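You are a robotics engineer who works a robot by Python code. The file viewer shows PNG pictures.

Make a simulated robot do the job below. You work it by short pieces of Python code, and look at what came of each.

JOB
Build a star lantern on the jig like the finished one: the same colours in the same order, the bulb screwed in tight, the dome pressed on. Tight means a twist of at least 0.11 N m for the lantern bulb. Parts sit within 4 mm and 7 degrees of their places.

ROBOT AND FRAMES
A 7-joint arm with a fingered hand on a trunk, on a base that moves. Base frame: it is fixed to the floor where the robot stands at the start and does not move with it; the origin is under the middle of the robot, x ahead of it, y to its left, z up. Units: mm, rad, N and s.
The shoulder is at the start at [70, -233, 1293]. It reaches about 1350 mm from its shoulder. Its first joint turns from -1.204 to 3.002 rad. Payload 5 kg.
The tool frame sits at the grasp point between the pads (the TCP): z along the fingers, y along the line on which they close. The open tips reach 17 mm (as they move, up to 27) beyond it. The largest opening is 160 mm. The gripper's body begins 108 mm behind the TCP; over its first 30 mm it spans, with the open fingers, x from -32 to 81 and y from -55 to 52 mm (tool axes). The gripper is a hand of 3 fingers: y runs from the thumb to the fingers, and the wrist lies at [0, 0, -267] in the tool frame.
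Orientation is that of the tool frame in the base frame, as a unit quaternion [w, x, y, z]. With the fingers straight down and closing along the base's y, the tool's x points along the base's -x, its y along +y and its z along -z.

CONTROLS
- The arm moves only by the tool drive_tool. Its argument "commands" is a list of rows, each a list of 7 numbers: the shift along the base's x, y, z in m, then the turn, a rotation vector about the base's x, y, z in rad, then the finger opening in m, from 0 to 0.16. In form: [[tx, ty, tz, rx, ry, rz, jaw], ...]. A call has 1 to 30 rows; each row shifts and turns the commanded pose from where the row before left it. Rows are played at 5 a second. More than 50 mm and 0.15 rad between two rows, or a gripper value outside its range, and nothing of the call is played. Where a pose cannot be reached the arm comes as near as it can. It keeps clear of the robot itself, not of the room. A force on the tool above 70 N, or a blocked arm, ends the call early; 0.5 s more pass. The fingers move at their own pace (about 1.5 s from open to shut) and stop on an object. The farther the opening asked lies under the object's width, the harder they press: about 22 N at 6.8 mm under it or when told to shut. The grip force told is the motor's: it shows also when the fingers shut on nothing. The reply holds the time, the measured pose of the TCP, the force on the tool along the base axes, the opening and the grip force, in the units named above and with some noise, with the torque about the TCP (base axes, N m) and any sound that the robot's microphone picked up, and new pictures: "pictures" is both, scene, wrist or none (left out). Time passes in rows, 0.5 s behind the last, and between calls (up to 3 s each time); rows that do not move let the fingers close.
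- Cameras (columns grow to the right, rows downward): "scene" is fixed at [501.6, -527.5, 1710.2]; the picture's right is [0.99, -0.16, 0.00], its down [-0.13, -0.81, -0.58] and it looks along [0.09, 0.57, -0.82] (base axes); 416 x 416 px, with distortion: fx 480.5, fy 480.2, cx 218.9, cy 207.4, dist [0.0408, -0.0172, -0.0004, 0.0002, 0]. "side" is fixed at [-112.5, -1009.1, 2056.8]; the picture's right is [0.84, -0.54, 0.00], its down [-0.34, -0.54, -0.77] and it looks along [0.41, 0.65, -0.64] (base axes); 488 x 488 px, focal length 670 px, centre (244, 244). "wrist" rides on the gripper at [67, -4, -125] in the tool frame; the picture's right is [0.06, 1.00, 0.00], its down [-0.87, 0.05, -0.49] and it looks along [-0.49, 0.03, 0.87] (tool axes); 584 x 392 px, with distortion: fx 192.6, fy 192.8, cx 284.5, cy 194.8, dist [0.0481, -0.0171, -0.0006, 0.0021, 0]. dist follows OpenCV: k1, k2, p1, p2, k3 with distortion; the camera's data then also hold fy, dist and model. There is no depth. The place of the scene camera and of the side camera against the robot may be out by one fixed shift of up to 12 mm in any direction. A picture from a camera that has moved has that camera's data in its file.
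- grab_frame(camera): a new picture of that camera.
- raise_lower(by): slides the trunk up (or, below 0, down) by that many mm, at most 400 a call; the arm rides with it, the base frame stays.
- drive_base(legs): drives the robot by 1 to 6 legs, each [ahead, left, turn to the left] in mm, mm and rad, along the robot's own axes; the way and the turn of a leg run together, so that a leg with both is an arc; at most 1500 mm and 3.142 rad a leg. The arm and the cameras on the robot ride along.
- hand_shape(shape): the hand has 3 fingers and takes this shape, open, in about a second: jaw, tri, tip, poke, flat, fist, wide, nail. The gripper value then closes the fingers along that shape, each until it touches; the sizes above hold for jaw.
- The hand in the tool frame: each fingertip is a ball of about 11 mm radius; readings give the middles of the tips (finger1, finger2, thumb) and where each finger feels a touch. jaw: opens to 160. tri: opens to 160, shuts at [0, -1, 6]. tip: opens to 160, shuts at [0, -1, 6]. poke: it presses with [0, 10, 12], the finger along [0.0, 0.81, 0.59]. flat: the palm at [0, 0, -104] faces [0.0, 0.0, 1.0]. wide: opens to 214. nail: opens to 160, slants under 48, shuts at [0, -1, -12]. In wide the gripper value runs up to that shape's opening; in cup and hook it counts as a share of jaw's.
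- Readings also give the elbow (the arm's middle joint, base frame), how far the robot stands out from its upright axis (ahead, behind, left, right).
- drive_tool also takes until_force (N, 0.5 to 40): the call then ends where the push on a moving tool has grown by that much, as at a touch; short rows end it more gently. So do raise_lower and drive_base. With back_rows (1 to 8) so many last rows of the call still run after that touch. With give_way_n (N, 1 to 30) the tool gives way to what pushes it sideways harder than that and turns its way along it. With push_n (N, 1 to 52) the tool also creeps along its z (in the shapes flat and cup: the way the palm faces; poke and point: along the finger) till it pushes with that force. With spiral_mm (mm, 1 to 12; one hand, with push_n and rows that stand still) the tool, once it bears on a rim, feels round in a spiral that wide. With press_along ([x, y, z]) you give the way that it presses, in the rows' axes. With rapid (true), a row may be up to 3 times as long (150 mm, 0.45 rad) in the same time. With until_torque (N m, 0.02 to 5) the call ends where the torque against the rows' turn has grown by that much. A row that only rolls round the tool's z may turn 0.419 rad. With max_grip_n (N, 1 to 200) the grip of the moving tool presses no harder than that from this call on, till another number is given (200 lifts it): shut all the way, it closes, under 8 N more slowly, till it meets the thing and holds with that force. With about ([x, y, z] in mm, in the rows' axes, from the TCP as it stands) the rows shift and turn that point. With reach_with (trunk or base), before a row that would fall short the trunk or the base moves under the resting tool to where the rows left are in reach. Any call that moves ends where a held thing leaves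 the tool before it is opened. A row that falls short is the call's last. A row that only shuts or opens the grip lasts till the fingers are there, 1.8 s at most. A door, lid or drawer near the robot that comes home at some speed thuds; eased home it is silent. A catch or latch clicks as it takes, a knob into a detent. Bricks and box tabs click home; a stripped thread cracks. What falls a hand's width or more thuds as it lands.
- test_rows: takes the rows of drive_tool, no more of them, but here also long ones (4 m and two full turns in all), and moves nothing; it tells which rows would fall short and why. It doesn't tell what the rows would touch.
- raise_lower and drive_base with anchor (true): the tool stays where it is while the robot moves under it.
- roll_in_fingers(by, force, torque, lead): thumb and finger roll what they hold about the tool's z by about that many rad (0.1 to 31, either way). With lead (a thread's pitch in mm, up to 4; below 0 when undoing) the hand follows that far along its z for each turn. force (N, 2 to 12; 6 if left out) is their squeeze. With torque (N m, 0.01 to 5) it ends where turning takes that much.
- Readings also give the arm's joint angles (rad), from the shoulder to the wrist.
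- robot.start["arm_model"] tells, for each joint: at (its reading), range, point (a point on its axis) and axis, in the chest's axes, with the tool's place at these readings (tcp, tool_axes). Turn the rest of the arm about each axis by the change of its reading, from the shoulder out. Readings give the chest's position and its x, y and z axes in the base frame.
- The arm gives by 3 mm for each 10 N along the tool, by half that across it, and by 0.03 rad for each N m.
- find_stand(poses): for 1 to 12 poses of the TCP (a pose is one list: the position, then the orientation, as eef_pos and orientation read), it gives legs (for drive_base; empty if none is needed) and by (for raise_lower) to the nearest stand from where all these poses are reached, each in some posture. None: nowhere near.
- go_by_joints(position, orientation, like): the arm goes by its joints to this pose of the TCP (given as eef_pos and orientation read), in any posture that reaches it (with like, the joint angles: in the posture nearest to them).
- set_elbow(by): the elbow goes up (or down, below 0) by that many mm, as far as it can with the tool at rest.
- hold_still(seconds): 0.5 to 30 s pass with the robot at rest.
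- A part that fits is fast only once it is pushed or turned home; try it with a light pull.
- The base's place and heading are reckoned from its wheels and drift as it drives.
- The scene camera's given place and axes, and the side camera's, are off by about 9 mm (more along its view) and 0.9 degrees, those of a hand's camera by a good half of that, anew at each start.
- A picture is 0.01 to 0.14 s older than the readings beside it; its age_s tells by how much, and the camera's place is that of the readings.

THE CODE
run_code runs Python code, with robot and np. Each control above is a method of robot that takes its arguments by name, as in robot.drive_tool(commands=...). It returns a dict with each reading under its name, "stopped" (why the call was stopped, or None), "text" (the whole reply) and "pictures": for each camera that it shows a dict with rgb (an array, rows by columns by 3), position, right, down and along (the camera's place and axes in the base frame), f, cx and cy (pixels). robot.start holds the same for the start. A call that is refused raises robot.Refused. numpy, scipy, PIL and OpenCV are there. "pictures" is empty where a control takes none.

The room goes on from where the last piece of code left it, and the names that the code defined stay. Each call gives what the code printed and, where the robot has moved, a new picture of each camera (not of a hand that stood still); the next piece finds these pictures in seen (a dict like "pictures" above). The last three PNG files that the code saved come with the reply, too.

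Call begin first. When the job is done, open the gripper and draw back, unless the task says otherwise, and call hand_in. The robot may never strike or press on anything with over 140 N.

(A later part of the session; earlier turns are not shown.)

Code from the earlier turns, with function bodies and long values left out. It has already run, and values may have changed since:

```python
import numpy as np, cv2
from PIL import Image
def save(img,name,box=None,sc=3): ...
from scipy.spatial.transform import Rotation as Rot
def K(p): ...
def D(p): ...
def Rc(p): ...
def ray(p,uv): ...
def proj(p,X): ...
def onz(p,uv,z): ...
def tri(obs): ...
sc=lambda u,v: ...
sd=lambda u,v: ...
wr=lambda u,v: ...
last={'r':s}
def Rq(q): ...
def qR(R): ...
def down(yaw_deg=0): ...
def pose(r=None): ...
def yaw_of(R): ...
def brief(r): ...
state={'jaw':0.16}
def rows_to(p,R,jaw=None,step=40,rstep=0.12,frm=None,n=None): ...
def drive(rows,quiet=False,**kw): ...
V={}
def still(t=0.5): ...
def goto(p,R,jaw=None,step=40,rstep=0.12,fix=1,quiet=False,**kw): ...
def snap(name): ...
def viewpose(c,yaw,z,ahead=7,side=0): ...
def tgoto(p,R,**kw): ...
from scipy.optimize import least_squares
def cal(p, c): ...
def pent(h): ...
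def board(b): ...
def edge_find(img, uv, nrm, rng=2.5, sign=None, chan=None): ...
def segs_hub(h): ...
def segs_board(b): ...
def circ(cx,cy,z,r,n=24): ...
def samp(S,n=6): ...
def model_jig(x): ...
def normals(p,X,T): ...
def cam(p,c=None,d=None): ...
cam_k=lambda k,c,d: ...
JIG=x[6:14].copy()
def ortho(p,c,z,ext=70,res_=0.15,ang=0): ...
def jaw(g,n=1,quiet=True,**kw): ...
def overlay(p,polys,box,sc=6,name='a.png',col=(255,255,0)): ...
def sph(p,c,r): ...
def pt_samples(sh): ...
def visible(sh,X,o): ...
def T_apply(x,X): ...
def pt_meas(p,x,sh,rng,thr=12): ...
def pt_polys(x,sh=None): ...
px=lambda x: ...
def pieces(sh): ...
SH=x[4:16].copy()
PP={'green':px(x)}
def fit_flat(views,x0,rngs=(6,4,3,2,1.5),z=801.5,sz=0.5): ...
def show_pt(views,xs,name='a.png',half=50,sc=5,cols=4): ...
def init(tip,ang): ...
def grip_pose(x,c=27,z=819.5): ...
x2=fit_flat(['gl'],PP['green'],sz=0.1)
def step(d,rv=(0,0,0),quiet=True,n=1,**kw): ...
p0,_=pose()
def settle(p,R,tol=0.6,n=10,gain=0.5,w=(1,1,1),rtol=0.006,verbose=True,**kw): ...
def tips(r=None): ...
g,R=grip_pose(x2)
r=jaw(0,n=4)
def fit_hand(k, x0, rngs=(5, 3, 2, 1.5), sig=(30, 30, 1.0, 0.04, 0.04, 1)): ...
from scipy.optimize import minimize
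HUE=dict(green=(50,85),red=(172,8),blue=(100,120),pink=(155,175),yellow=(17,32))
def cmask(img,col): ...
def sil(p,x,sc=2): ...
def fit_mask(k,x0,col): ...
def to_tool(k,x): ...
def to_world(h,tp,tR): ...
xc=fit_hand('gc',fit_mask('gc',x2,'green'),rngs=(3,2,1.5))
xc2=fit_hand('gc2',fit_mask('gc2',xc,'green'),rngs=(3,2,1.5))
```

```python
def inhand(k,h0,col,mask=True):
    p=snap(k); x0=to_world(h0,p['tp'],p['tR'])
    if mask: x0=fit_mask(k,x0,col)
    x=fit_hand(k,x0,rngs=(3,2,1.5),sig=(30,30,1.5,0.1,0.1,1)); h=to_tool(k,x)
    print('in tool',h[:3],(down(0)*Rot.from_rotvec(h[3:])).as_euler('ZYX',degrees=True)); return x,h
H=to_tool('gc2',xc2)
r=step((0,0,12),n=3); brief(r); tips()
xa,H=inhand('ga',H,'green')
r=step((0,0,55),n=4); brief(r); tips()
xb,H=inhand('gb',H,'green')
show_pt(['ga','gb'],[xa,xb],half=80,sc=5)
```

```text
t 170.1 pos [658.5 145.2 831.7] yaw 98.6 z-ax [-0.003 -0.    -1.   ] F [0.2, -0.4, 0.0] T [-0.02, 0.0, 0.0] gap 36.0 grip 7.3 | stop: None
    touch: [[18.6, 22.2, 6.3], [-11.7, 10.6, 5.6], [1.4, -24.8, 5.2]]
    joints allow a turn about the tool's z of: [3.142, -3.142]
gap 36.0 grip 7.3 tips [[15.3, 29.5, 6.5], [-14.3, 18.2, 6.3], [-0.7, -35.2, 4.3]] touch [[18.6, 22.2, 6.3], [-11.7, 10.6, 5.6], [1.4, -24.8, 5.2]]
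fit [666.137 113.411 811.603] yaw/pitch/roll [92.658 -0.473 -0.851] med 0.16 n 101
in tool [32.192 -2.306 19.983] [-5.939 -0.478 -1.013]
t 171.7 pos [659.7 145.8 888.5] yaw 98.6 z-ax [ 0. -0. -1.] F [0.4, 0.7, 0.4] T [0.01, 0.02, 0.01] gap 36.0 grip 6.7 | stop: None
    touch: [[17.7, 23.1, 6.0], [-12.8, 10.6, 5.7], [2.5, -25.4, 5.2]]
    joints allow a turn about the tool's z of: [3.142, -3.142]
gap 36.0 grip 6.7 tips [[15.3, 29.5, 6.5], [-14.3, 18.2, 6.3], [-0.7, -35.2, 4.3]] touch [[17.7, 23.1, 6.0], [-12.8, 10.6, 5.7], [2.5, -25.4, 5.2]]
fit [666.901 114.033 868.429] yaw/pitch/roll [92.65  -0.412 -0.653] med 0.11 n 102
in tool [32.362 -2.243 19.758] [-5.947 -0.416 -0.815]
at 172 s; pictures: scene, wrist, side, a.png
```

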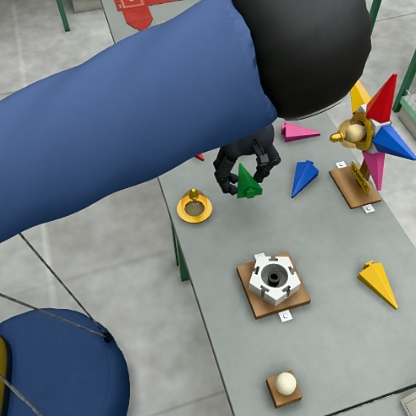

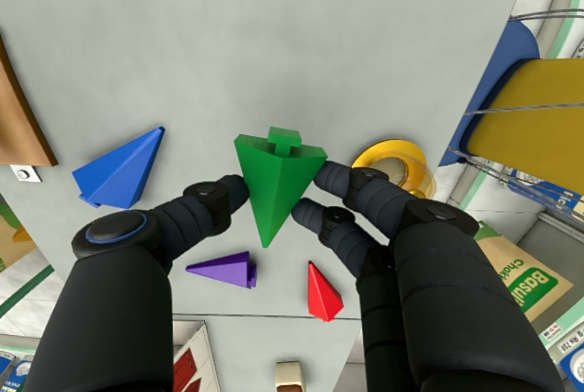

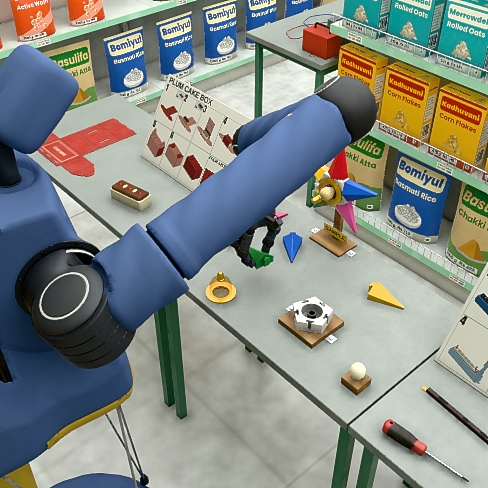

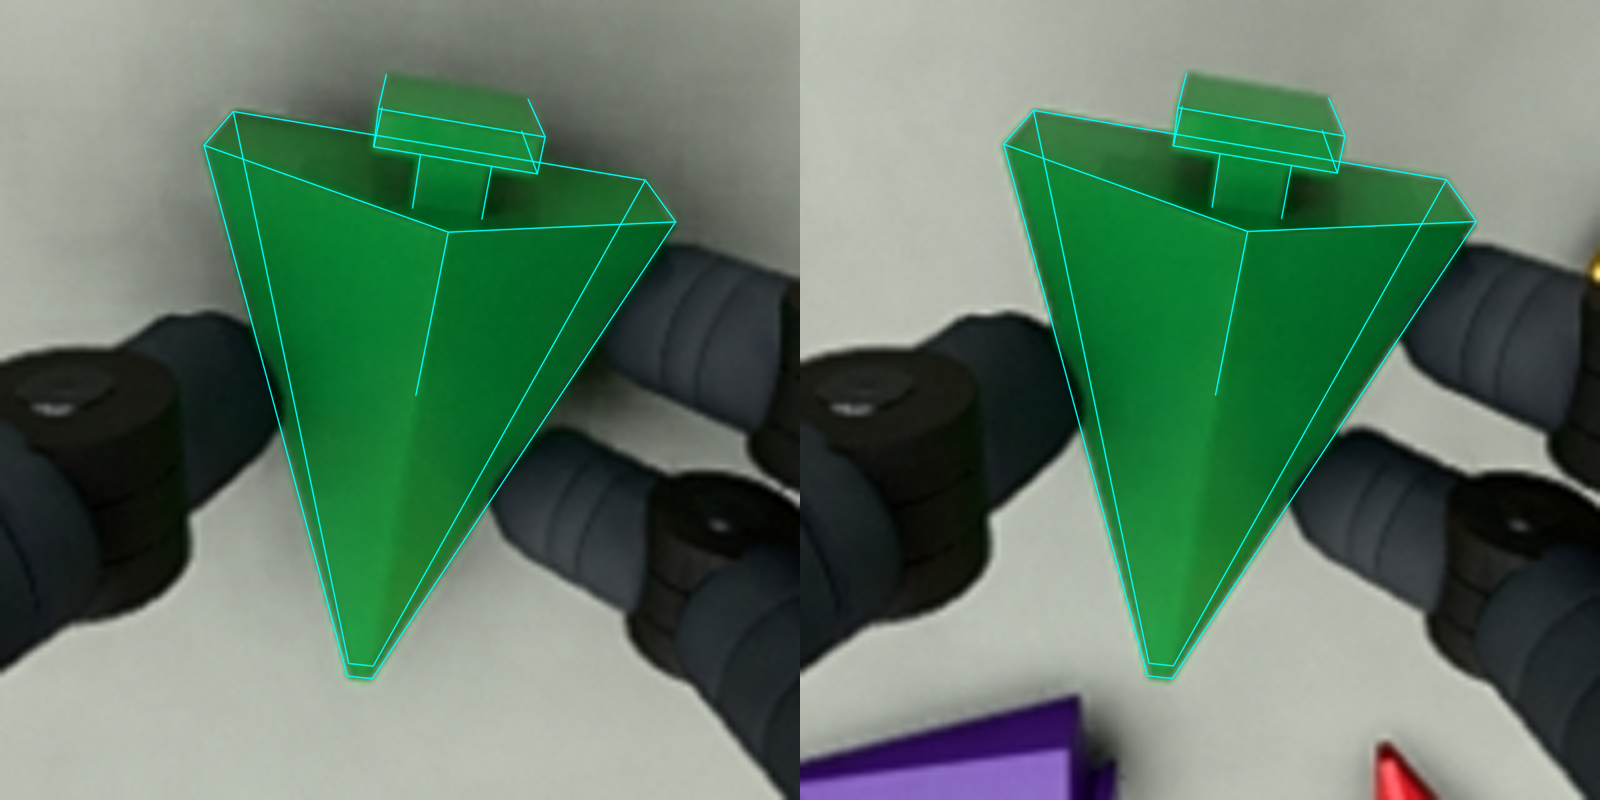

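```python
SLOT=dict(red=0,yellow=1,green=2,pink=3,blue=4)
HB=JIG[:5].copy()
def hub_outline():
    ap=HB[3]*np.cos(np.radians(36)); hw=HB[3]*np.sin(np.radians(36))
    one=np.array([[ap,-hw],[ap,-4.65],[39.5,-4.65],[39.5,-9.5],[33.4,-9.5],[33.4,9.5],[39.5,9.5],[39.5,4.65],[ap,4.65],[ap,hw]])
    return [Rot.from_euler('z',72*i,degrees=True).apply(np.c_[one,np.zeros(len(one))]) for i in range(5)]
def hub_samples():
    X=[];T=[]
    for P in hub_outline():
        for a,b in zip(P[:-1],P[1:]):
            L=np.linalg.norm(b-a); n=max(1,int(L/3)-1); t=(np.arange(n)+1)/(n+1)
            X.append(a+np.outer(t,b-a)); T.append(np.tile((b-a)/L,(n,1)))
    c,t=circ(0,0,0,27.4,40); return np.vstack(X+[c]),np.vstack(T+[t])
HX,HT=hub_samples()
def fit_hub(k,xpt=None,sz=0.7,h0=None):
    p=cam(V[k]); x=np.r_[HB[:3],HB[4]] if h0 is None else h0.copy(); Hh,W=p['rgb'].shape[:2]
    bad=(p['rgb'].max(2)<45)
    if xpt is not None: bad|=sil(p,xpt)>0
    bad=cv2.dilate(bad.astype(np.uint8),np.ones((7,7),np.uint8))>0
    for rg in (4,3,2,1.5):
        u,n=normals(p,T_apply(px(x),HX),Rot.from_euler('z',x[3]).apply(HT)); off,st=edge_find(p['rgb'].min(2),u,n,rng=rg); m=u+n*off[:,None]
        mi=np.clip(np.round(m).astype(int),0,[W-1,Hh-1]); ok=(~bad[mi[:,1],mi[:,0]])&(st>20)&(abs(off)<rg-.1)&(u[:,1]>4)
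        f=least_squares(lambda x:np.r_[(((proj(p,T_apply(px(x),HX))-m)*n).sum(1))[ok],(x[2]-HB[2])/sz*0.5],x,x_scale='jac',loss='cauchy',f_scale=rg/3); x=f.x
    print('hub',x[:3],'ang %.2f'%np.degrees(x[3]),'med %.2f'%np.median(abs(f.fun)),ok.sum()); return x
def slot_frame(hx,col): 
    a=hx[3]+np.radians(72*SLOT[col]); return hx[:3].copy(),Rot.from_euler('z',a)
def tool_for(hx,col,H,zb,rad=44.2,lat=0):
    c,Rs=slot_frame(hx,col); pw=c+Rs.apply([rad,lat,zb]); tR=Rs*Rot.from_rotvec(H[3:]).inv()
    return pw-tR.apply(H[:3]),tR
def rel(hx,col,x):
    c,Rs=slot_frame(hx,col); kb=Rs.inv().apply(T_apply(x,np.array([[-7.75,0,3],[-7.75,0,30]]))-c)-[36.45,0,0]
    e=(Rs.inv()*Rot.from_rotvec(x[3:])).as_euler('ZYX',degrees=True)
    print('key bottom (rad,lat,z)',kb[0],'key top',kb[1],'yaw/pitch/roll',e); return kb,e
def show_ins(k,x,hx,name='a.png'):
    return overlay(cam(V[k]),pt_polys(x)+[T_apply(px(hx),P) for P in hub_outline()],(180,30,400,260),5,name,(255,0,255))
hx0=np.r_[HB[:3],HB[4]]
tp,tR=tool_for(hx0,'green',H,20); print(tp,yaw_of(tR))
tgoto([tp[0],tp[1],895],tR,fix=0,step=25,rstep=0.08)
tp,tR=tool_for(hx0,'green',H,5)
tgoto(tp,tR,fix=0,step=8); settle(tp,tR)
xi,H=inhand('gi',H,'green',mask=False); hx=fit_hub('gi',xi); rel(hx,'green',xi); show_ins('gi',xi,hx);
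```

```text
[611.131 -49.579 887.134] 158.61805431940383
t 174.8 pos [626.   15.6 890.5] yaw 139.7 z-ax [ 0.003 -0.003 -1.   ] F [-0.8, -0.5, 0.3] T [0.01, -0.01, -0.01] gap 20.3 grip 0.0 | stop: stopped in row 11: the held thing left the tool; the commanded pose is now the measured one
    joints allow a turn about the tool's z of: [3.84, -2.269]
    stopped in row 11: the held thing left the tool; the commanded pose is now the measured one
Traceback (most recent call last):
  File "code26", line 39, in <module>
    tgoto([tp[0],tp[1],895],tR,fix=0,step=25,rstep=0.08)
    ~~~~~^^^^^^^^^^^^^^^^^^^^^^^^^^^^^^^^^^^^^^^^^^^^^^^
  File "code7", line 6, in tgoto
    return goto(p,R,**kw)
  File "code5", line 8, in goto
    if r['stopped']: brief(r); raise RuntimeError('stopped: %s'%r['stopped'])
                               ^^^^^^^^^^^^^^^^^^^^^^^^^^^^^^^^^^^^^^^^^^^^^^
RuntimeError: stopped: stopped in row 11: the held thing left the tool; the commanded pose is now the measured one
at 175 s; pictures: scene, wrist, side
```

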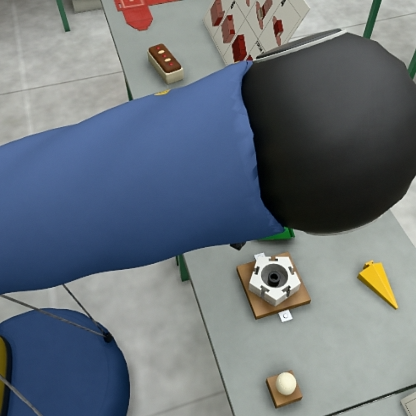

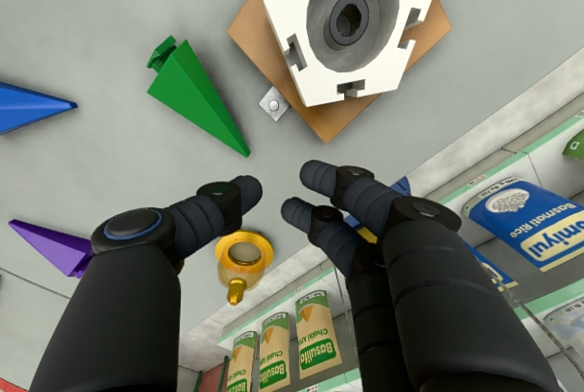

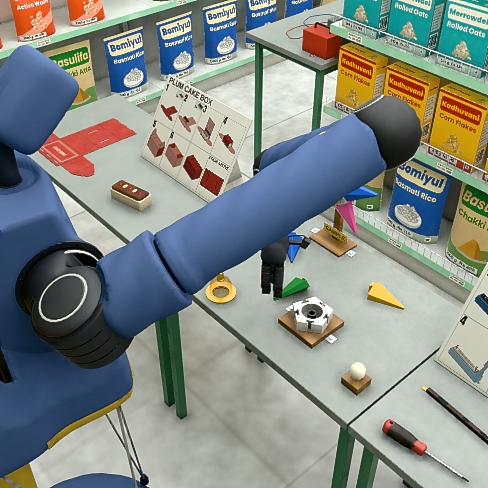

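```python
print(last['r']['text'])
jaw(75); snap('gd')
p=cam(V['gd']); t=onz(p,(248,156),803); b=onz(p,(168,66),830); print(t,b)
x0=init(t,np.degrees(np.arctan2(*(t-b)[[1,0]]))); x0=fit_mask('gd',x0,'green'); PP['green']=fit_flat(['gd'],x0,rngs=(3,2,1.5),z=800.5,sz=0.1)
show_pt(['gd'],[PP['green']],half=80,sc=5)
```

```text
t: 174.8
eef_pos: [626.0, 15.6, 890.5]
orientation: [0.001, 0.939, -0.345, 0.002]
force: [-0.8, -0.5, 0.3]
torque: [0.01, -0.01, -0.01]
finger_gap: 20.3
grip_force: 0.0
shape: jaw
fingertips: [[15.0, 21.0, 5.8], [-15.3, 10.9, 5.8], [0.5, -26.2, 5.3]]
joint angles: [2.019, 0.209, -2.239, 2.042, -0.888, 0.152, -0.702]
elbow: [579.7, -317.9, 1515.0]
joints allow a turn about the tool's z of: [3.84, -2.269]
trunk travel left (down, up): [-684.0, 256.0]
robot x, y, heading: [1.9, 2.3, -0.002]
stands out: [704.0, 280.0, 280.0, 414.0]
chest position: [7.2, -1.0, 1294.4]
chest axes: [[1.0, -0.0002, -0.0049], [0.0003, 1.0, 0.0014], [0.0049, -0.0014, 1.0]]
stopped in row 11: the held thing left the tool; the commanded pose is now the measured one
[647.621  42.752 803.   ] [737.518  35.096 830.   ]
flat fit [739.01   40.469 800.5  ] ang 178.5 med 0.20 n 78
at 177 s; pictures: scene, wrist, side, a.png
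```

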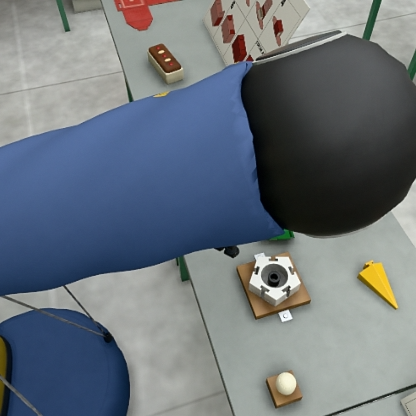

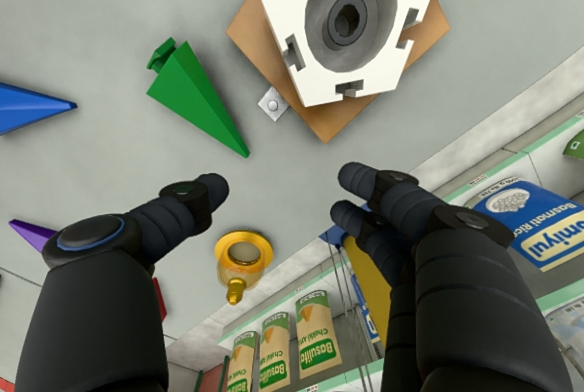

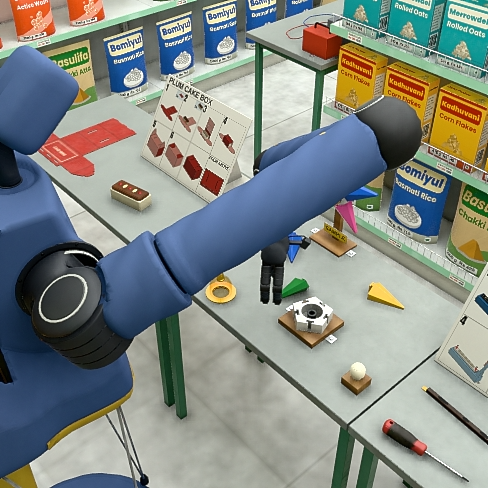

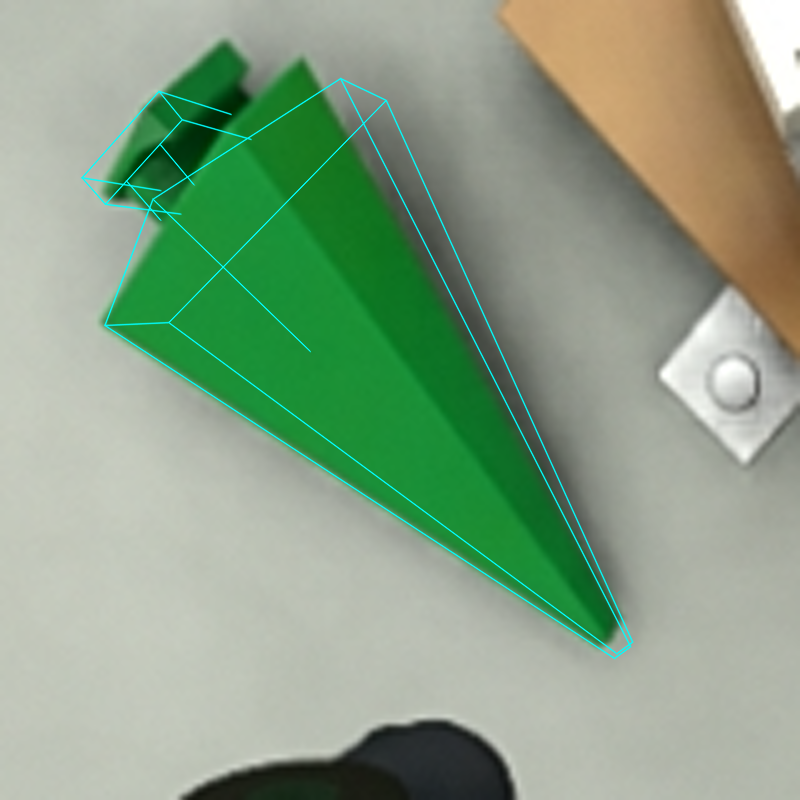

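```python
for nm,p,R in [('o1',[690,40,890],down(178)),('o2',[705,40,890],down(90)),('o3',[700,40,890],down(0))]:
    tgoto(p,R,fix=0,quiet=True); snap(nm)
ims=[]
for k in ['o1','o2','o3']:
    u=proj(cam(V[k]),[705,40,810])[0].astype(int); print(u)
    u=np.maximum(u,65); ims.append(cv2.resize(V[k]['rgb'][u[1]-65:u[1]+65,u[0]-65:u[0]+65],None,fx=4,fy=4,interpolation=cv2.INTER_CUBIC))
Image.fromarray(np.hstack(ims)).save('a.png')
```

```text
[282 143]
[282 158]
[282 162]
at 187 s; pictures: scene, wrist, side, a.png
```

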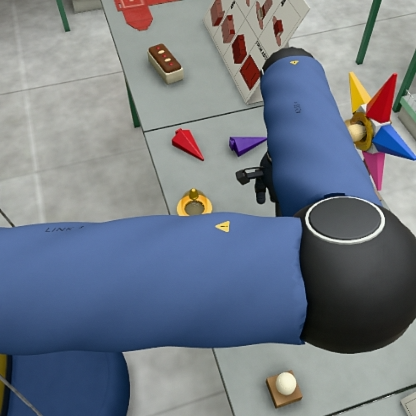

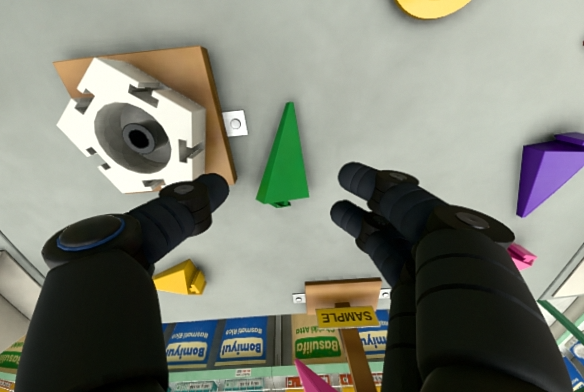

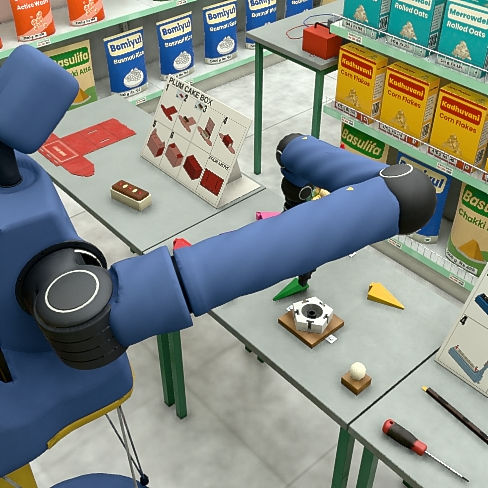

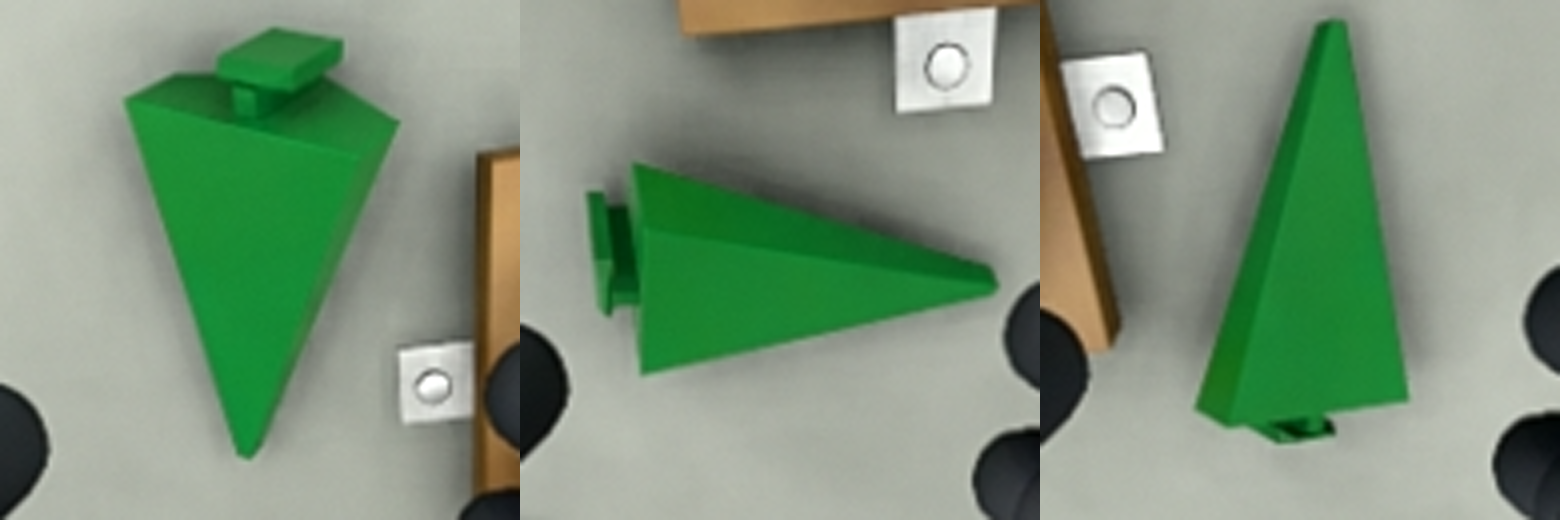

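```python
def hover_fit(col,c=22,z=862):
    g,R=grip_pose(PP[col],c)
    tgoto([g[0],g[1],z],R,fix=0,quiet=True,step=25); k=col+'_h'; snap(k)
    x0=PP[col].copy(); x0[2]=800.5
    PP[col]=fit_flat([k],fit_mask(k,x0,col),rngs=(3,2,1.5),z=800.5,sz=0.1); return k
jaw(68)
tgoto([760,-20,910],down(-30),fix=0,quiet=True)
g,R=grip_pose(PP['yellow'],22); tgoto([g[0],g[1],900],R,fix=0); print(last['r']['joint angles'],last['r']['elbow'])
k=hover_fit('yellow')
show_pt([k],[PP['yellow']],half=80,sc=5)
```

```text
t 191.0 pos [897.6 -99.8 899.6] yaw -71.0 z-ax [-0.004  0.005 -1.   ] F [-0.6, -0.4, 0.5] T [0.03, 0.01, 0.01] gap 68.6 grip 0.1 | stop: None
    joints allow a turn about the tool's z of: [0.698, -5.411]
[1.765, 0.351, -1.997, 1.37, -1.251, 0.248, 2.262] [601.5, -393.1, 1381.9]
flat fit [891.026 -78.176 800.5  ] ang -72.7 med 0.11 n 127
at 192 s; pictures: scene, wrist, side, a.png
```

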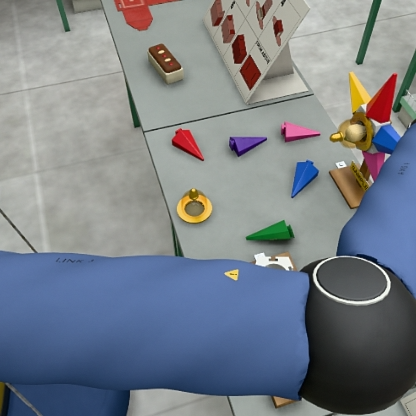

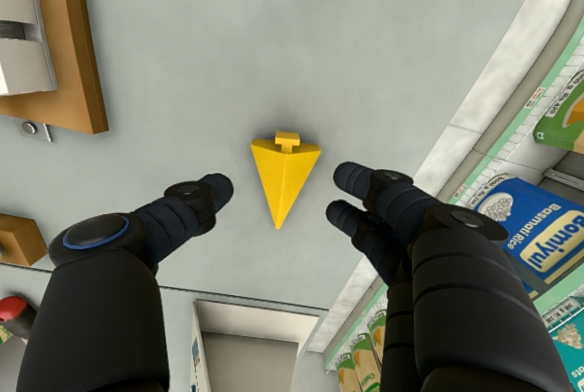

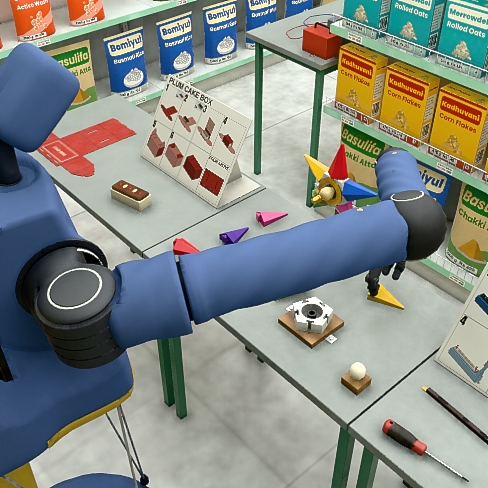

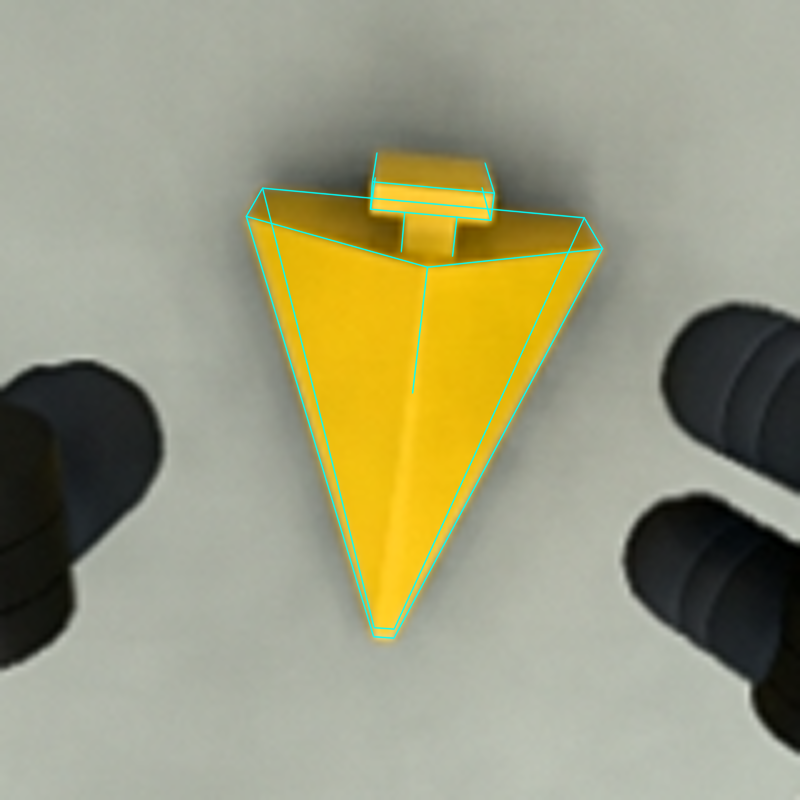

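```python
def lower_at(col,c=22,lat=2.0,zt=818.5):
    g,R=grip_pose(PP[col],c); g=g+R.apply([0,lat,0])
    goto([g[0],g[1],zt+12],R,fix=0,quiet=True,step=10,until_force=4); settle([g[0],g[1],zt+5],R,tol=0.9)
    k=col+'_l'; snap(k); PP[col]=fit_flat([k],PP[col],rngs=(4,3,2,1.5),z=800.5,sz=0.1)
    g,R=grip_pose(PP[col],c); g=g+R.apply([0,lat,0]); settle([g[0],g[1],zt+4],R,tol=0.7,w=(1,1,.3))
    r=drive([[0,0,-0.001,0,0,0,state['jaw']]]*10,until_force=1.5,quiet=True); r=still(); brief(r)
    return g,R
g,R=lower_at('yellow')
H=to_tool('yellow_l',PP['yellow']); H=np.r_[pose()[1].inv().apply(PP['yellow'][:3]-pose()[0]),(pose()[1].inv()*Rot.from_rotvec(PP['yellow'][3:])).as_rotvec()]; print(H[:3])
for gp in [56,50,46,42]:
    jaw(gp,max_grip_n=7); tips(); x,H=inhand('y%d'%gp,H,'yellow'); print(last['r']['force'])
show_pt(['y42'],[x],half=80,sc=5)
```

```text
settled 2 err [ 0.505 -0.121  0.1  ] rot [0.   0.   0.31] F [0.8, 0.2, -0.7]
flat fit [892.862 -78.383 800.5  ] ang -72.7 med 0.08 n 124
settled 8 err [ 0.277 -0.311 -1.8  ] rot [ 0.16   0.024 -0.08 ] F [-0.3, 0.0, 0.0]
t 201.6 pos [901.4 -97.8 818.7] yaw -72.8 z-ax [ 0.004  0.005 -1.   ] F [0.5, -0.2, -0.8] T [-0.03, 0.0, 0.0] gap 68.5 grip 0.0 | stop: None
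    mean force: [0.35, -0.23, 0.85]
[21.011 -2.485 18.263]
gap 55.0 grip 0.0 tips [[14.9, 38.0, 5.3], [-16.0, 38.3, 7.1], [0.2, -39.4, 4.4]] touch [None, [-19.8, 37.4, 19.8], None]
fit [893.183 -78.665 800.931] yaw/pitch/roll [-73.009  -0.06    0.863] med 0.10 n 114
in tool [20.668 -2.233 18.011] [-0.255 -0.197  0.679]
[0.5, 0.0, 1.4]
gap 49.5 grip 0.1 tips [[15.3, 36.2, 6.0], [-14.5, 35.7, 7.1], [1.0, -36.5, 4.7]] touch [None, [-19.7, 33.3, 19.2], None]
fit [892.304 -75.305 800.976] yaw/pitch/roll [-65.067   0.024  -0.176] med 0.10 n 107
in tool [24.109 -2.055 18.016] [ 7.687 -0.187 -0.322]
[-0.6, 0.0, 0.7]
gap 45.5 grip 0.0 tips [[14.7, 34.7, 6.0], [-14.7, 33.9, 6.1], [0.1, -34.3, 4.9]] touch [[16.1, 23.6, 5.7], None, [2.5, -27.5, 8.8]]
fit [891.557 -75.327 800.9  ] yaw/pitch/roll [-64.539   0.034   0.213] med 0.10 n 108
in tool [24.309 -2.775 18.091] [ 8.215 -0.176  0.065]
[-1.1, 0.2, -0.1]
gap 43.8 grip 5.8 tips [[15.3, 33.6, 6.5], [-14.8, 29.8, 5.7], [-0.2, -32.7, 4.9]] touch [[15.5, 23.7, 5.8], [-14.3, 20.4, 5.5], [4.0, -24.5, 5.3]]
fit [891.735 -75.119 801.327] yaw/pitch/roll [-64.142   0.205  -0.413] med 0.14 n 105
in tool [24.457 -2.542 17.565] [ 8.612 -0.003 -0.562]
[-0.7, -0.3, -0.3]
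at 207 s; pictures: scene, wrist, side, a.png
```

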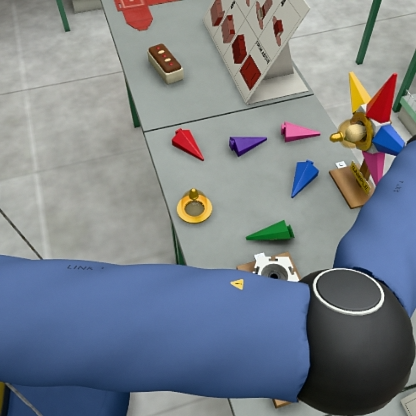

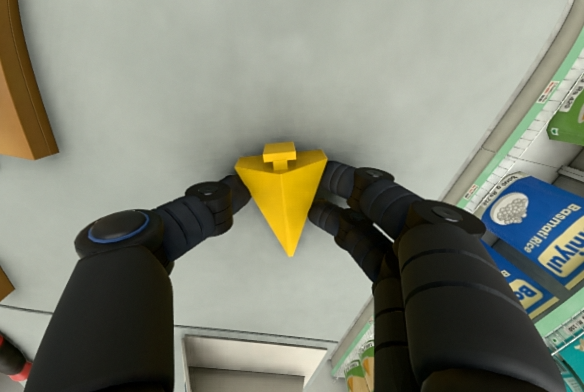

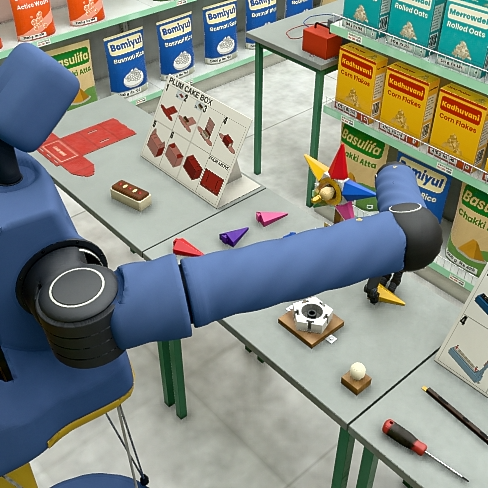

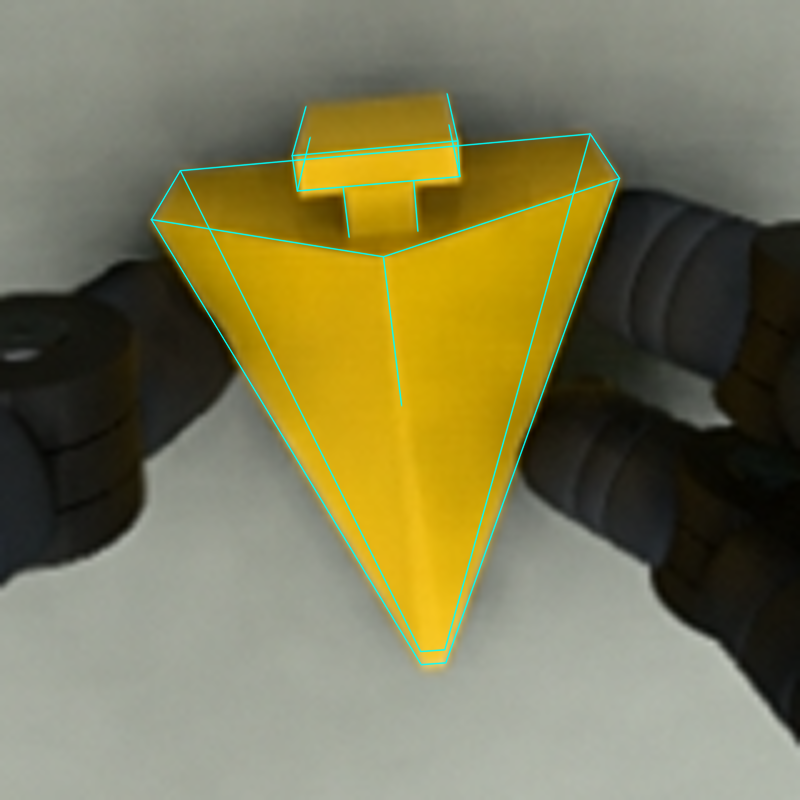

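```python
r=step((0,0,5),n=2); brief(r); tips(); x,H=inhand('yt',H,'yellow')
p0,R0=pose()
for i in range(2):
    r=drive(rows_to(p0+[-45,-20,0],Rot.from_euler('z',45,degrees=True)*R0,step=25,rstep=0.08),quiet=True); print(r['stopped']); tips(); x,H=inhand('yt',H,'yellow')
    if r['stopped']: break
    r=drive(rows_to(p0+[-20,0,0],R0,step=25,rstep=0.08),quiet=True); print(r['stopped']); tips(); x,H=inhand('yt',H,'yellow')
    if r['stopped']: break
show_pt(['yt'],[x],half=80,sc=5)
```

```text
t 208.1 pos [902.4 -99.4 824.1] yaw -72.8 z-ax [ 0.002  0.003 -1.   ] F [-0.4, -0.3, -0.3] T [-0.01, -0.02, 0.02] gap 43.1 grip 4.5 | stop: None
    touch: [[16.5, 22.9, 5.7], [-13.9, 20.7, 5.5], [3.7, -24.7, 4.7]]
    joints allow a turn about the tool's z of: [0.873, -5.585]
gap 43.1 grip 4.5 tips [[15.3, 33.6, 6.5], [-14.8, 29.8, 5.7], [0.3, -33.0, 4.9]] touch [[16.5, 22.9, 5.7], [-13.9, 20.7, 5.5], [3.7, -24.7, 4.7]]
fit [892.436 -76.64  806.422] yaw/pitch/roll [-64.069  -0.153  -0.891] med 0.11 n 100
in tool [24.496 -2.738 17.47 ] [ 8.686 -0.361 -1.041]
None
gap 43.6 grip 2.8 tips [[15.3, 33.6, 6.5], [-14.8, 29.8, 5.7], [-0.2, -33.6, 4.8]] touch [[15.9, 23.1, 6.2], [-14.1, 21.3, 6.1], [3.9, -24.2, 4.1]]
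fit [ 833.535 -110.467  806.154] yaw/pitch/roll [-18.984   1.489  -2.106] med 0.13 n 95
in tool [25.041 -3.055 17.347] [ 8.672  1.26  -2.085]
None
gap 42.7 grip 4.2 tips [[14.6, 32.5, 7.1], [-14.8, 30.9, 6.2], [-0.2, -33.6, 4.8]] touch [[16.2, 23.8, 5.5], None, [3.9, -24.1, 4.6]]
fit [871.154 -74.387 807.093] yaw/pitch/roll [-64.295   3.566  -0.883] med 0.10 n 101
in tool [25.952 -2.886 16.723] [ 8.552  3.31  -0.878]
None
gap 41.7 grip 1.2 tips [[15.4, 32.7, 7.1], [-14.9, 30.2, 5.2], [-0.2, -33.6, 4.8]] touch [[15.8, 23.6, 7.2], None, [4.2, -24.4, 4.9]]
fit [ 832.451 -109.284  807.41 ] yaw/pitch/roll [-18.962   4.183  -1.124] med 0.09 n 103
in tool [26.253 -3.298 16.573] [ 8.664  3.8   -1.551]
None
gap 43.7 grip 4.2 tips [[14.6, 32.8, 7.0], [-15.2, 30.7, 4.9], [-0.2, -33.6, 5.0]] touch [[15.3, 23.6, 5.8], None, [4.4, -23.9, 5.0]]
fit [872.271 -77.116 807.322] yaw/pitch/roll [-63.862   3.105  -1.996] med 0.08 n 100
in tool [26.416 -3.234 16.804] [ 8.819  3.052 -2.098]
at 221 s; pictures: scene, wrist, side, a.png
```

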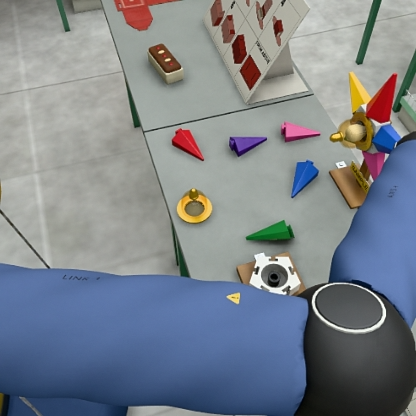

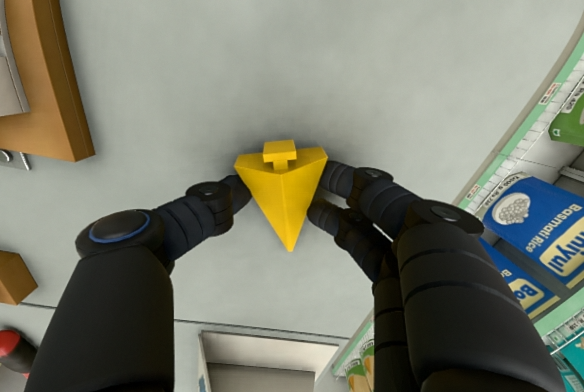

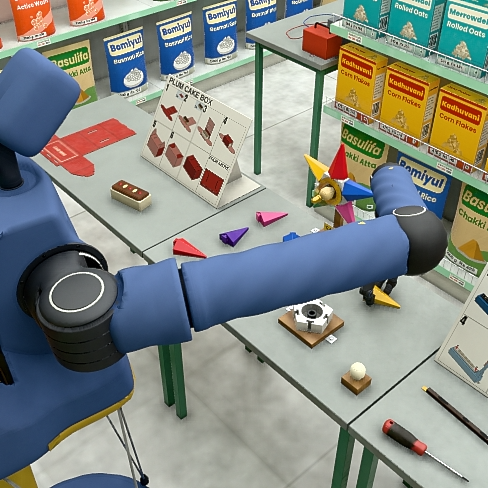

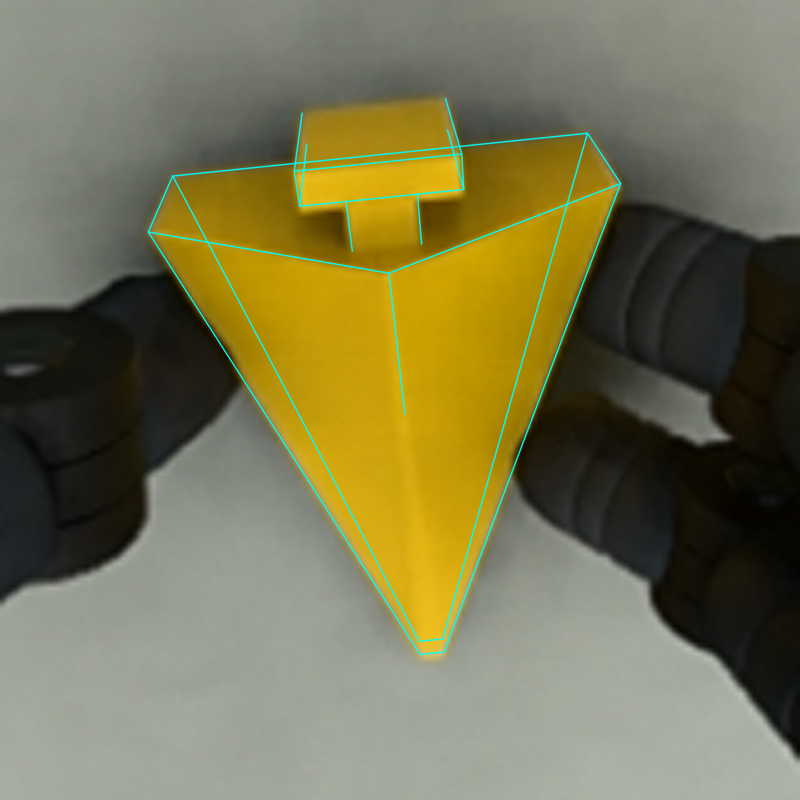

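```python
p0,R0=pose(); settle([p0[0],p0[1],818.8],R0,tol=0.7,w=(.3,.3,1)); x,H=inhand('yt',H,'yellow')
jaw(36,max_grip_n=14); still(); tips(); x,H=inhand('yt',H,'yellow')
r=step((0,0,5),n=2); tips(); x,H=inhand('yt',H,'yellow')
p0,R0=pose()
for i in range(2):
    r=drive(rows_to(p0+[-25,-20,0],Rot.from_euler('z',45,degrees=True)*R0,step=25,rstep=0.08),quiet=True); print(r['stopped']); tips(); x,H=inhand('yt',H,'yellow')
    if r['stopped']: break
    r=drive(rows_to(p0+[0,0,0],R0,step=25,rstep=0.08),quiet=True); print(r['stopped']); tips(); x,H=inhand('yt',H,'yellow')
    if r['stopped']: break
show_pt(['yt'],[x],half=80,sc=5)
```

```text
settled 2 err [-0.8  0.2 -0.1] rot [0. 0. 0.] F [-0.8, -0.3, 0.3]
fit [872.229 -77.336 800.481] yaw/pitch/roll [-64.036  -0.036   0.174] med 0.13 n 104
in tool [25.788 -2.638 18.346] [ 8.651 -0.089  0.073]
gap 40.9 grip 13.9 tips [[15.1, 32.7, 5.8], [-14.5, 29.0, 6.1], [-0.1, -31.1, 4.1]] touch [[16.4, 24.1, 6.5], [-13.8, 19.7, 5.1], [4.0, -22.4, 5.1]]
fit [872.127 -77.136 800.986] yaw/pitch/roll [-64.206  -0.048  -0.734] med 0.11 n 99
in tool [25.98  -2.578 17.64 ] [ 8.48  -0.102 -0.835]
gap 40.9 grip 14.1 tips [[15.1, 32.7, 5.8], [-14.5, 29.0, 6.1], [-0.1, -31.1, 4.1]] touch [[16.7, 23.5, 7.0], [-14.0, 19.9, 5.0], [4.2, -23.4, 5.4]]
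fit [871.572 -77.205 807.287] yaw/pitch/roll [-64.211   0.004  -0.749] med 0.08 n 102
in tool [26.121 -2.592 17.44 ] [ 8.475 -0.05  -0.851]
None
gap 40.9 grip 14.1 tips [[15.1, 32.7, 5.8], [-14.5, 29.0, 6.1], [-0.1, -31.1, 4.1]] touch [[16.3, 23.8, 5.4], [-14.3, 19.9, 4.9], [3.8, -22.9, 5.6]]
fit [ 832.312 -111.444  806.053] yaw/pitch/roll [-19.335   0.238  -1.664] med 0.13 n 102
in tool [26.138 -2.823 17.452] [ 8.57   0.01  -1.643]
None
gap 41.1 grip 13.6 tips [[15.1, 32.7, 5.8], [-14.5, 29.0, 6.1], [-0.1, -31.1, 4.1]] touch [[16.5, 24.1, 6.2], [-14.0, 19.9, 4.4], [4.2, -22.6, 5.2]]
fit [871.48  -75.974 808.932] yaw/pitch/roll [-63.752   0.034  -0.693] med 0.10 n 103
in tool [26.212 -2.696 17.323] [ 8.522  0.135 -0.746]
None
gap 41.0 grip 13.7 tips [[15.1, 32.7, 5.8], [-14.5, 29.0, 6.1], [-0.6, -31.3, 3.8]] touch [[16.7, 24.8, 6.6], [-13.9, 20.7, 4.8], [4.3, -22.9, 4.3]]
fit [ 833.643 -111.259  806.63 ] yaw/pitch/roll [-19.548   0.2    -0.913] med 0.12 n 98
in tool [26.238 -2.831 17.285] [ 8.58   0.178 -1.141]
None
gap 41.0 grip 14.2 tips [[15.1, 32.7, 5.8], [-14.5, 29.0, 6.1], [-0.6, -31.3, 3.8]] touch [[16.3, 24.0, 6.3], [-13.8, 19.9, 5.1], [3.6, -22.9, 5.2]]
fit [870.987 -78.853 807.251] yaw/pitch/roll [-63.983   0.111  -0.416] med 0.13 n 102
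in tool [26.259 -2.609 17.349] [ 8.451  0.111 -0.416]
at 237 s; pictures: scene, wrist, side, a.png
```

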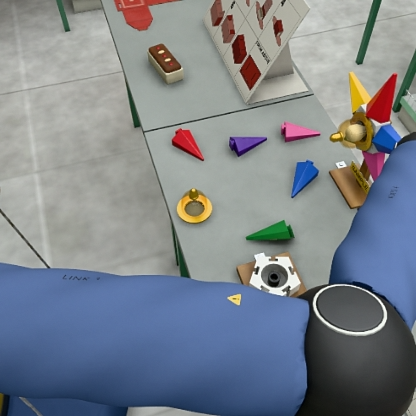

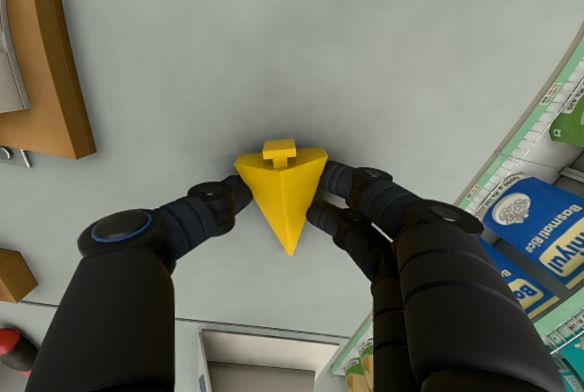

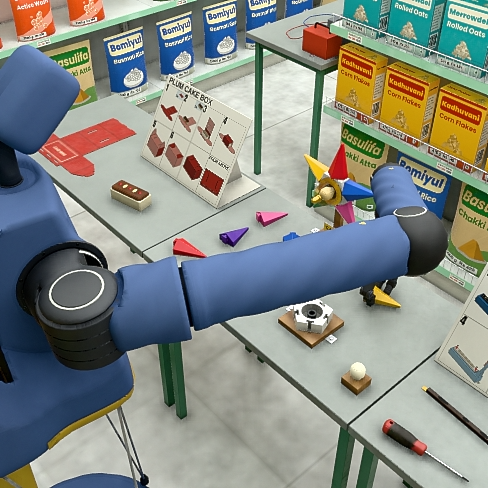

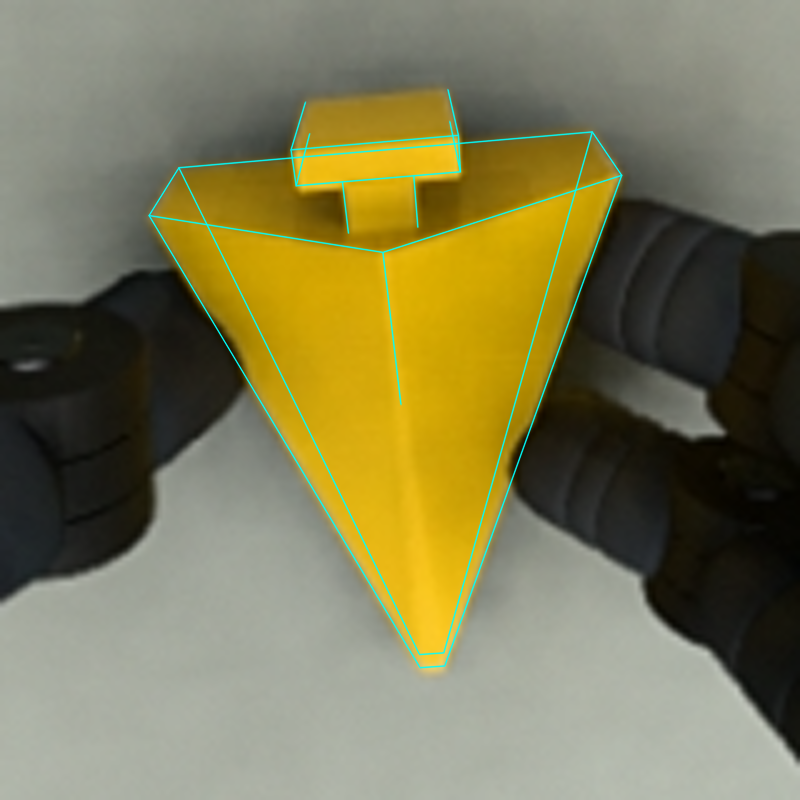

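```python
r=drive([[0,0,-0.001,0,0,0,state['jaw']]]*10,until_force=1.5,quiet=True); brief(r)
jaw(55); jaw(68); step((0,0,40),n=4)
snap('yp'); x0=to_world(H,*pose()); x0[2]=800.5; x0[3:5]=0
PP['yellow']=fit_flat(['yp'],fit_mask('yp',x0,'yellow'),rngs=(3,2,1.5),z=800.5,sz=0.1)
# pose of the overturned green from o1..o3
def face_rest(sh,idx):
    B=pieces(sh)[0][0]; a,b,c=B[idx[0]],B[idx[1]],B[idx[2]]; n=np.cross(b-a,c-a); n/=np.linalg.norm(n)
    if n@(np.array([25,0,12])-a)>0: n=-n
    return n,n@a
def fit_multi(views,x0,rngs=(6,4,3,2,1.5)):
    X0=pt_samples(SH)[0]; x=x0.copy(); cs=[cam(V[k]) for k in views]
    for rg in rngs:
        M=[pt_meas(p,x,SH,rg,thr=10) for p in cs]
        f=least_squares(lambda x:np.concatenate([(((proj(p,T_apply(x,X0))-m)*n).sum(1))[ok] for p,(m,n,ok) in zip(cs,M)]),x,x_scale='jac',loss='cauchy',f_scale=rg/3); x=f.x
    print('multi',x[:3],Rot.from_rotvec(x[3:]).as_euler('ZYX',degrees=True),'med %.2f'%np.median(abs(f.fun))); return x
oo={'o1':(217,78),'o2':(217,93),'o3':(217,97)}
FF={'B_hi':((360,155),(643-520,230),(1230-1040,426)),'B_lo':((125,100),(643-520,375),(1409-1040,400)),'E_hi':((399,122),(635-520,163),(1197-1040,408)),'tip':((247,458),(997-520,280),(1333-1040,20))}
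W_={}
for n_,d in FF.items():
    W_[n_],e=tri([(cam(V[k]),np.array(oo[k])+np.array(uv)/4-.375) for k,uv in zip(oo,d)]); print(n_,W_[n_],e)
best=None
for sg in (1,-1):
    Mo=np.array([[0,sg*SH[0],0],[0,-sg*SH[0],0],[0,sg*SH[0],SH[1]],[SH[3],0,2]]); Ww=np.array([W_[k] for k in FF])
    R_,rs=Rot.align_vectors(Ww-Ww.mean(0),Mo-Mo.mean(0)); print(sg,rs)
    if best is None or rs<best[0]: best=(rs,np.r_[Ww.mean(0)-R_.apply(Mo.mean(0)),R_.as_rotvec()])
XG=fit_multi(['o1','o2','o3','gd'],best[1]); print(T_apply(XG,pieces(SH)[0][0]))
show_pt(['o1','o2','o3'],[XG]*3,half=65,sc=4)
```

```text
t 239.1 pos [ 881.6 -102.2  817.9] yaw -72.4 z-ax [ 0.003  0.    -1.   ] F [-0.7, 0.2, 1.9] T [-0.02, -0.03, 0.01] gap 40.5 grip 14.2 | stop: stopped in row 8: the force on the tool changed by as much as was asked; the commanded pose now lies on the row's line, as far along as the tool got
    touch: [[16.0, 24.5, 6.2], [-13.9, 20.3, 6.2], [4.4, -22.7, 4.6]]
    joints allow a turn about the tool's z of: [0.698, -5.585]
    stopped in row 8: the force on the tool changed by as much as was asked; the commanded pose now lies on the row's line, as far along as the tool got
flat fit [870.653 -77.566 800.499] ang -64.1 med 0.11 n 127
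B_hi [735.133  23.354 845.194] [1.0, 0.3, 0.9]
B_lo [741.279  71.762 816.2  ] [0.4, 0.2, 0.4]
E_hi [739.516  13.66  829.315] [0.7, 0.1, 0.6]
tip [647.578  43.625 804.381] [0.6, 0.9, 0.7]
1 26.650117209065034
-1 0.7919131899714046
multi [738.51   47.489 830.356] [-178.261   15.242 -147.678] med 0.26
[[735.231  23.25  845.085]
 [739.779  13.178 829.523]
 [747.312  27.998 800.239]
 [746.338  61.656 800.065]
 [741.789  71.728 815.627]
 [646.53   42.787 806.516]
 [647.292  41.099 803.907]
 [722.372  31.752 800.865]
 [647.811  44.932 801.578]
 [647.048  46.62  804.187]]
at 243 s; pictures: scene, wrist, side, a.png
```

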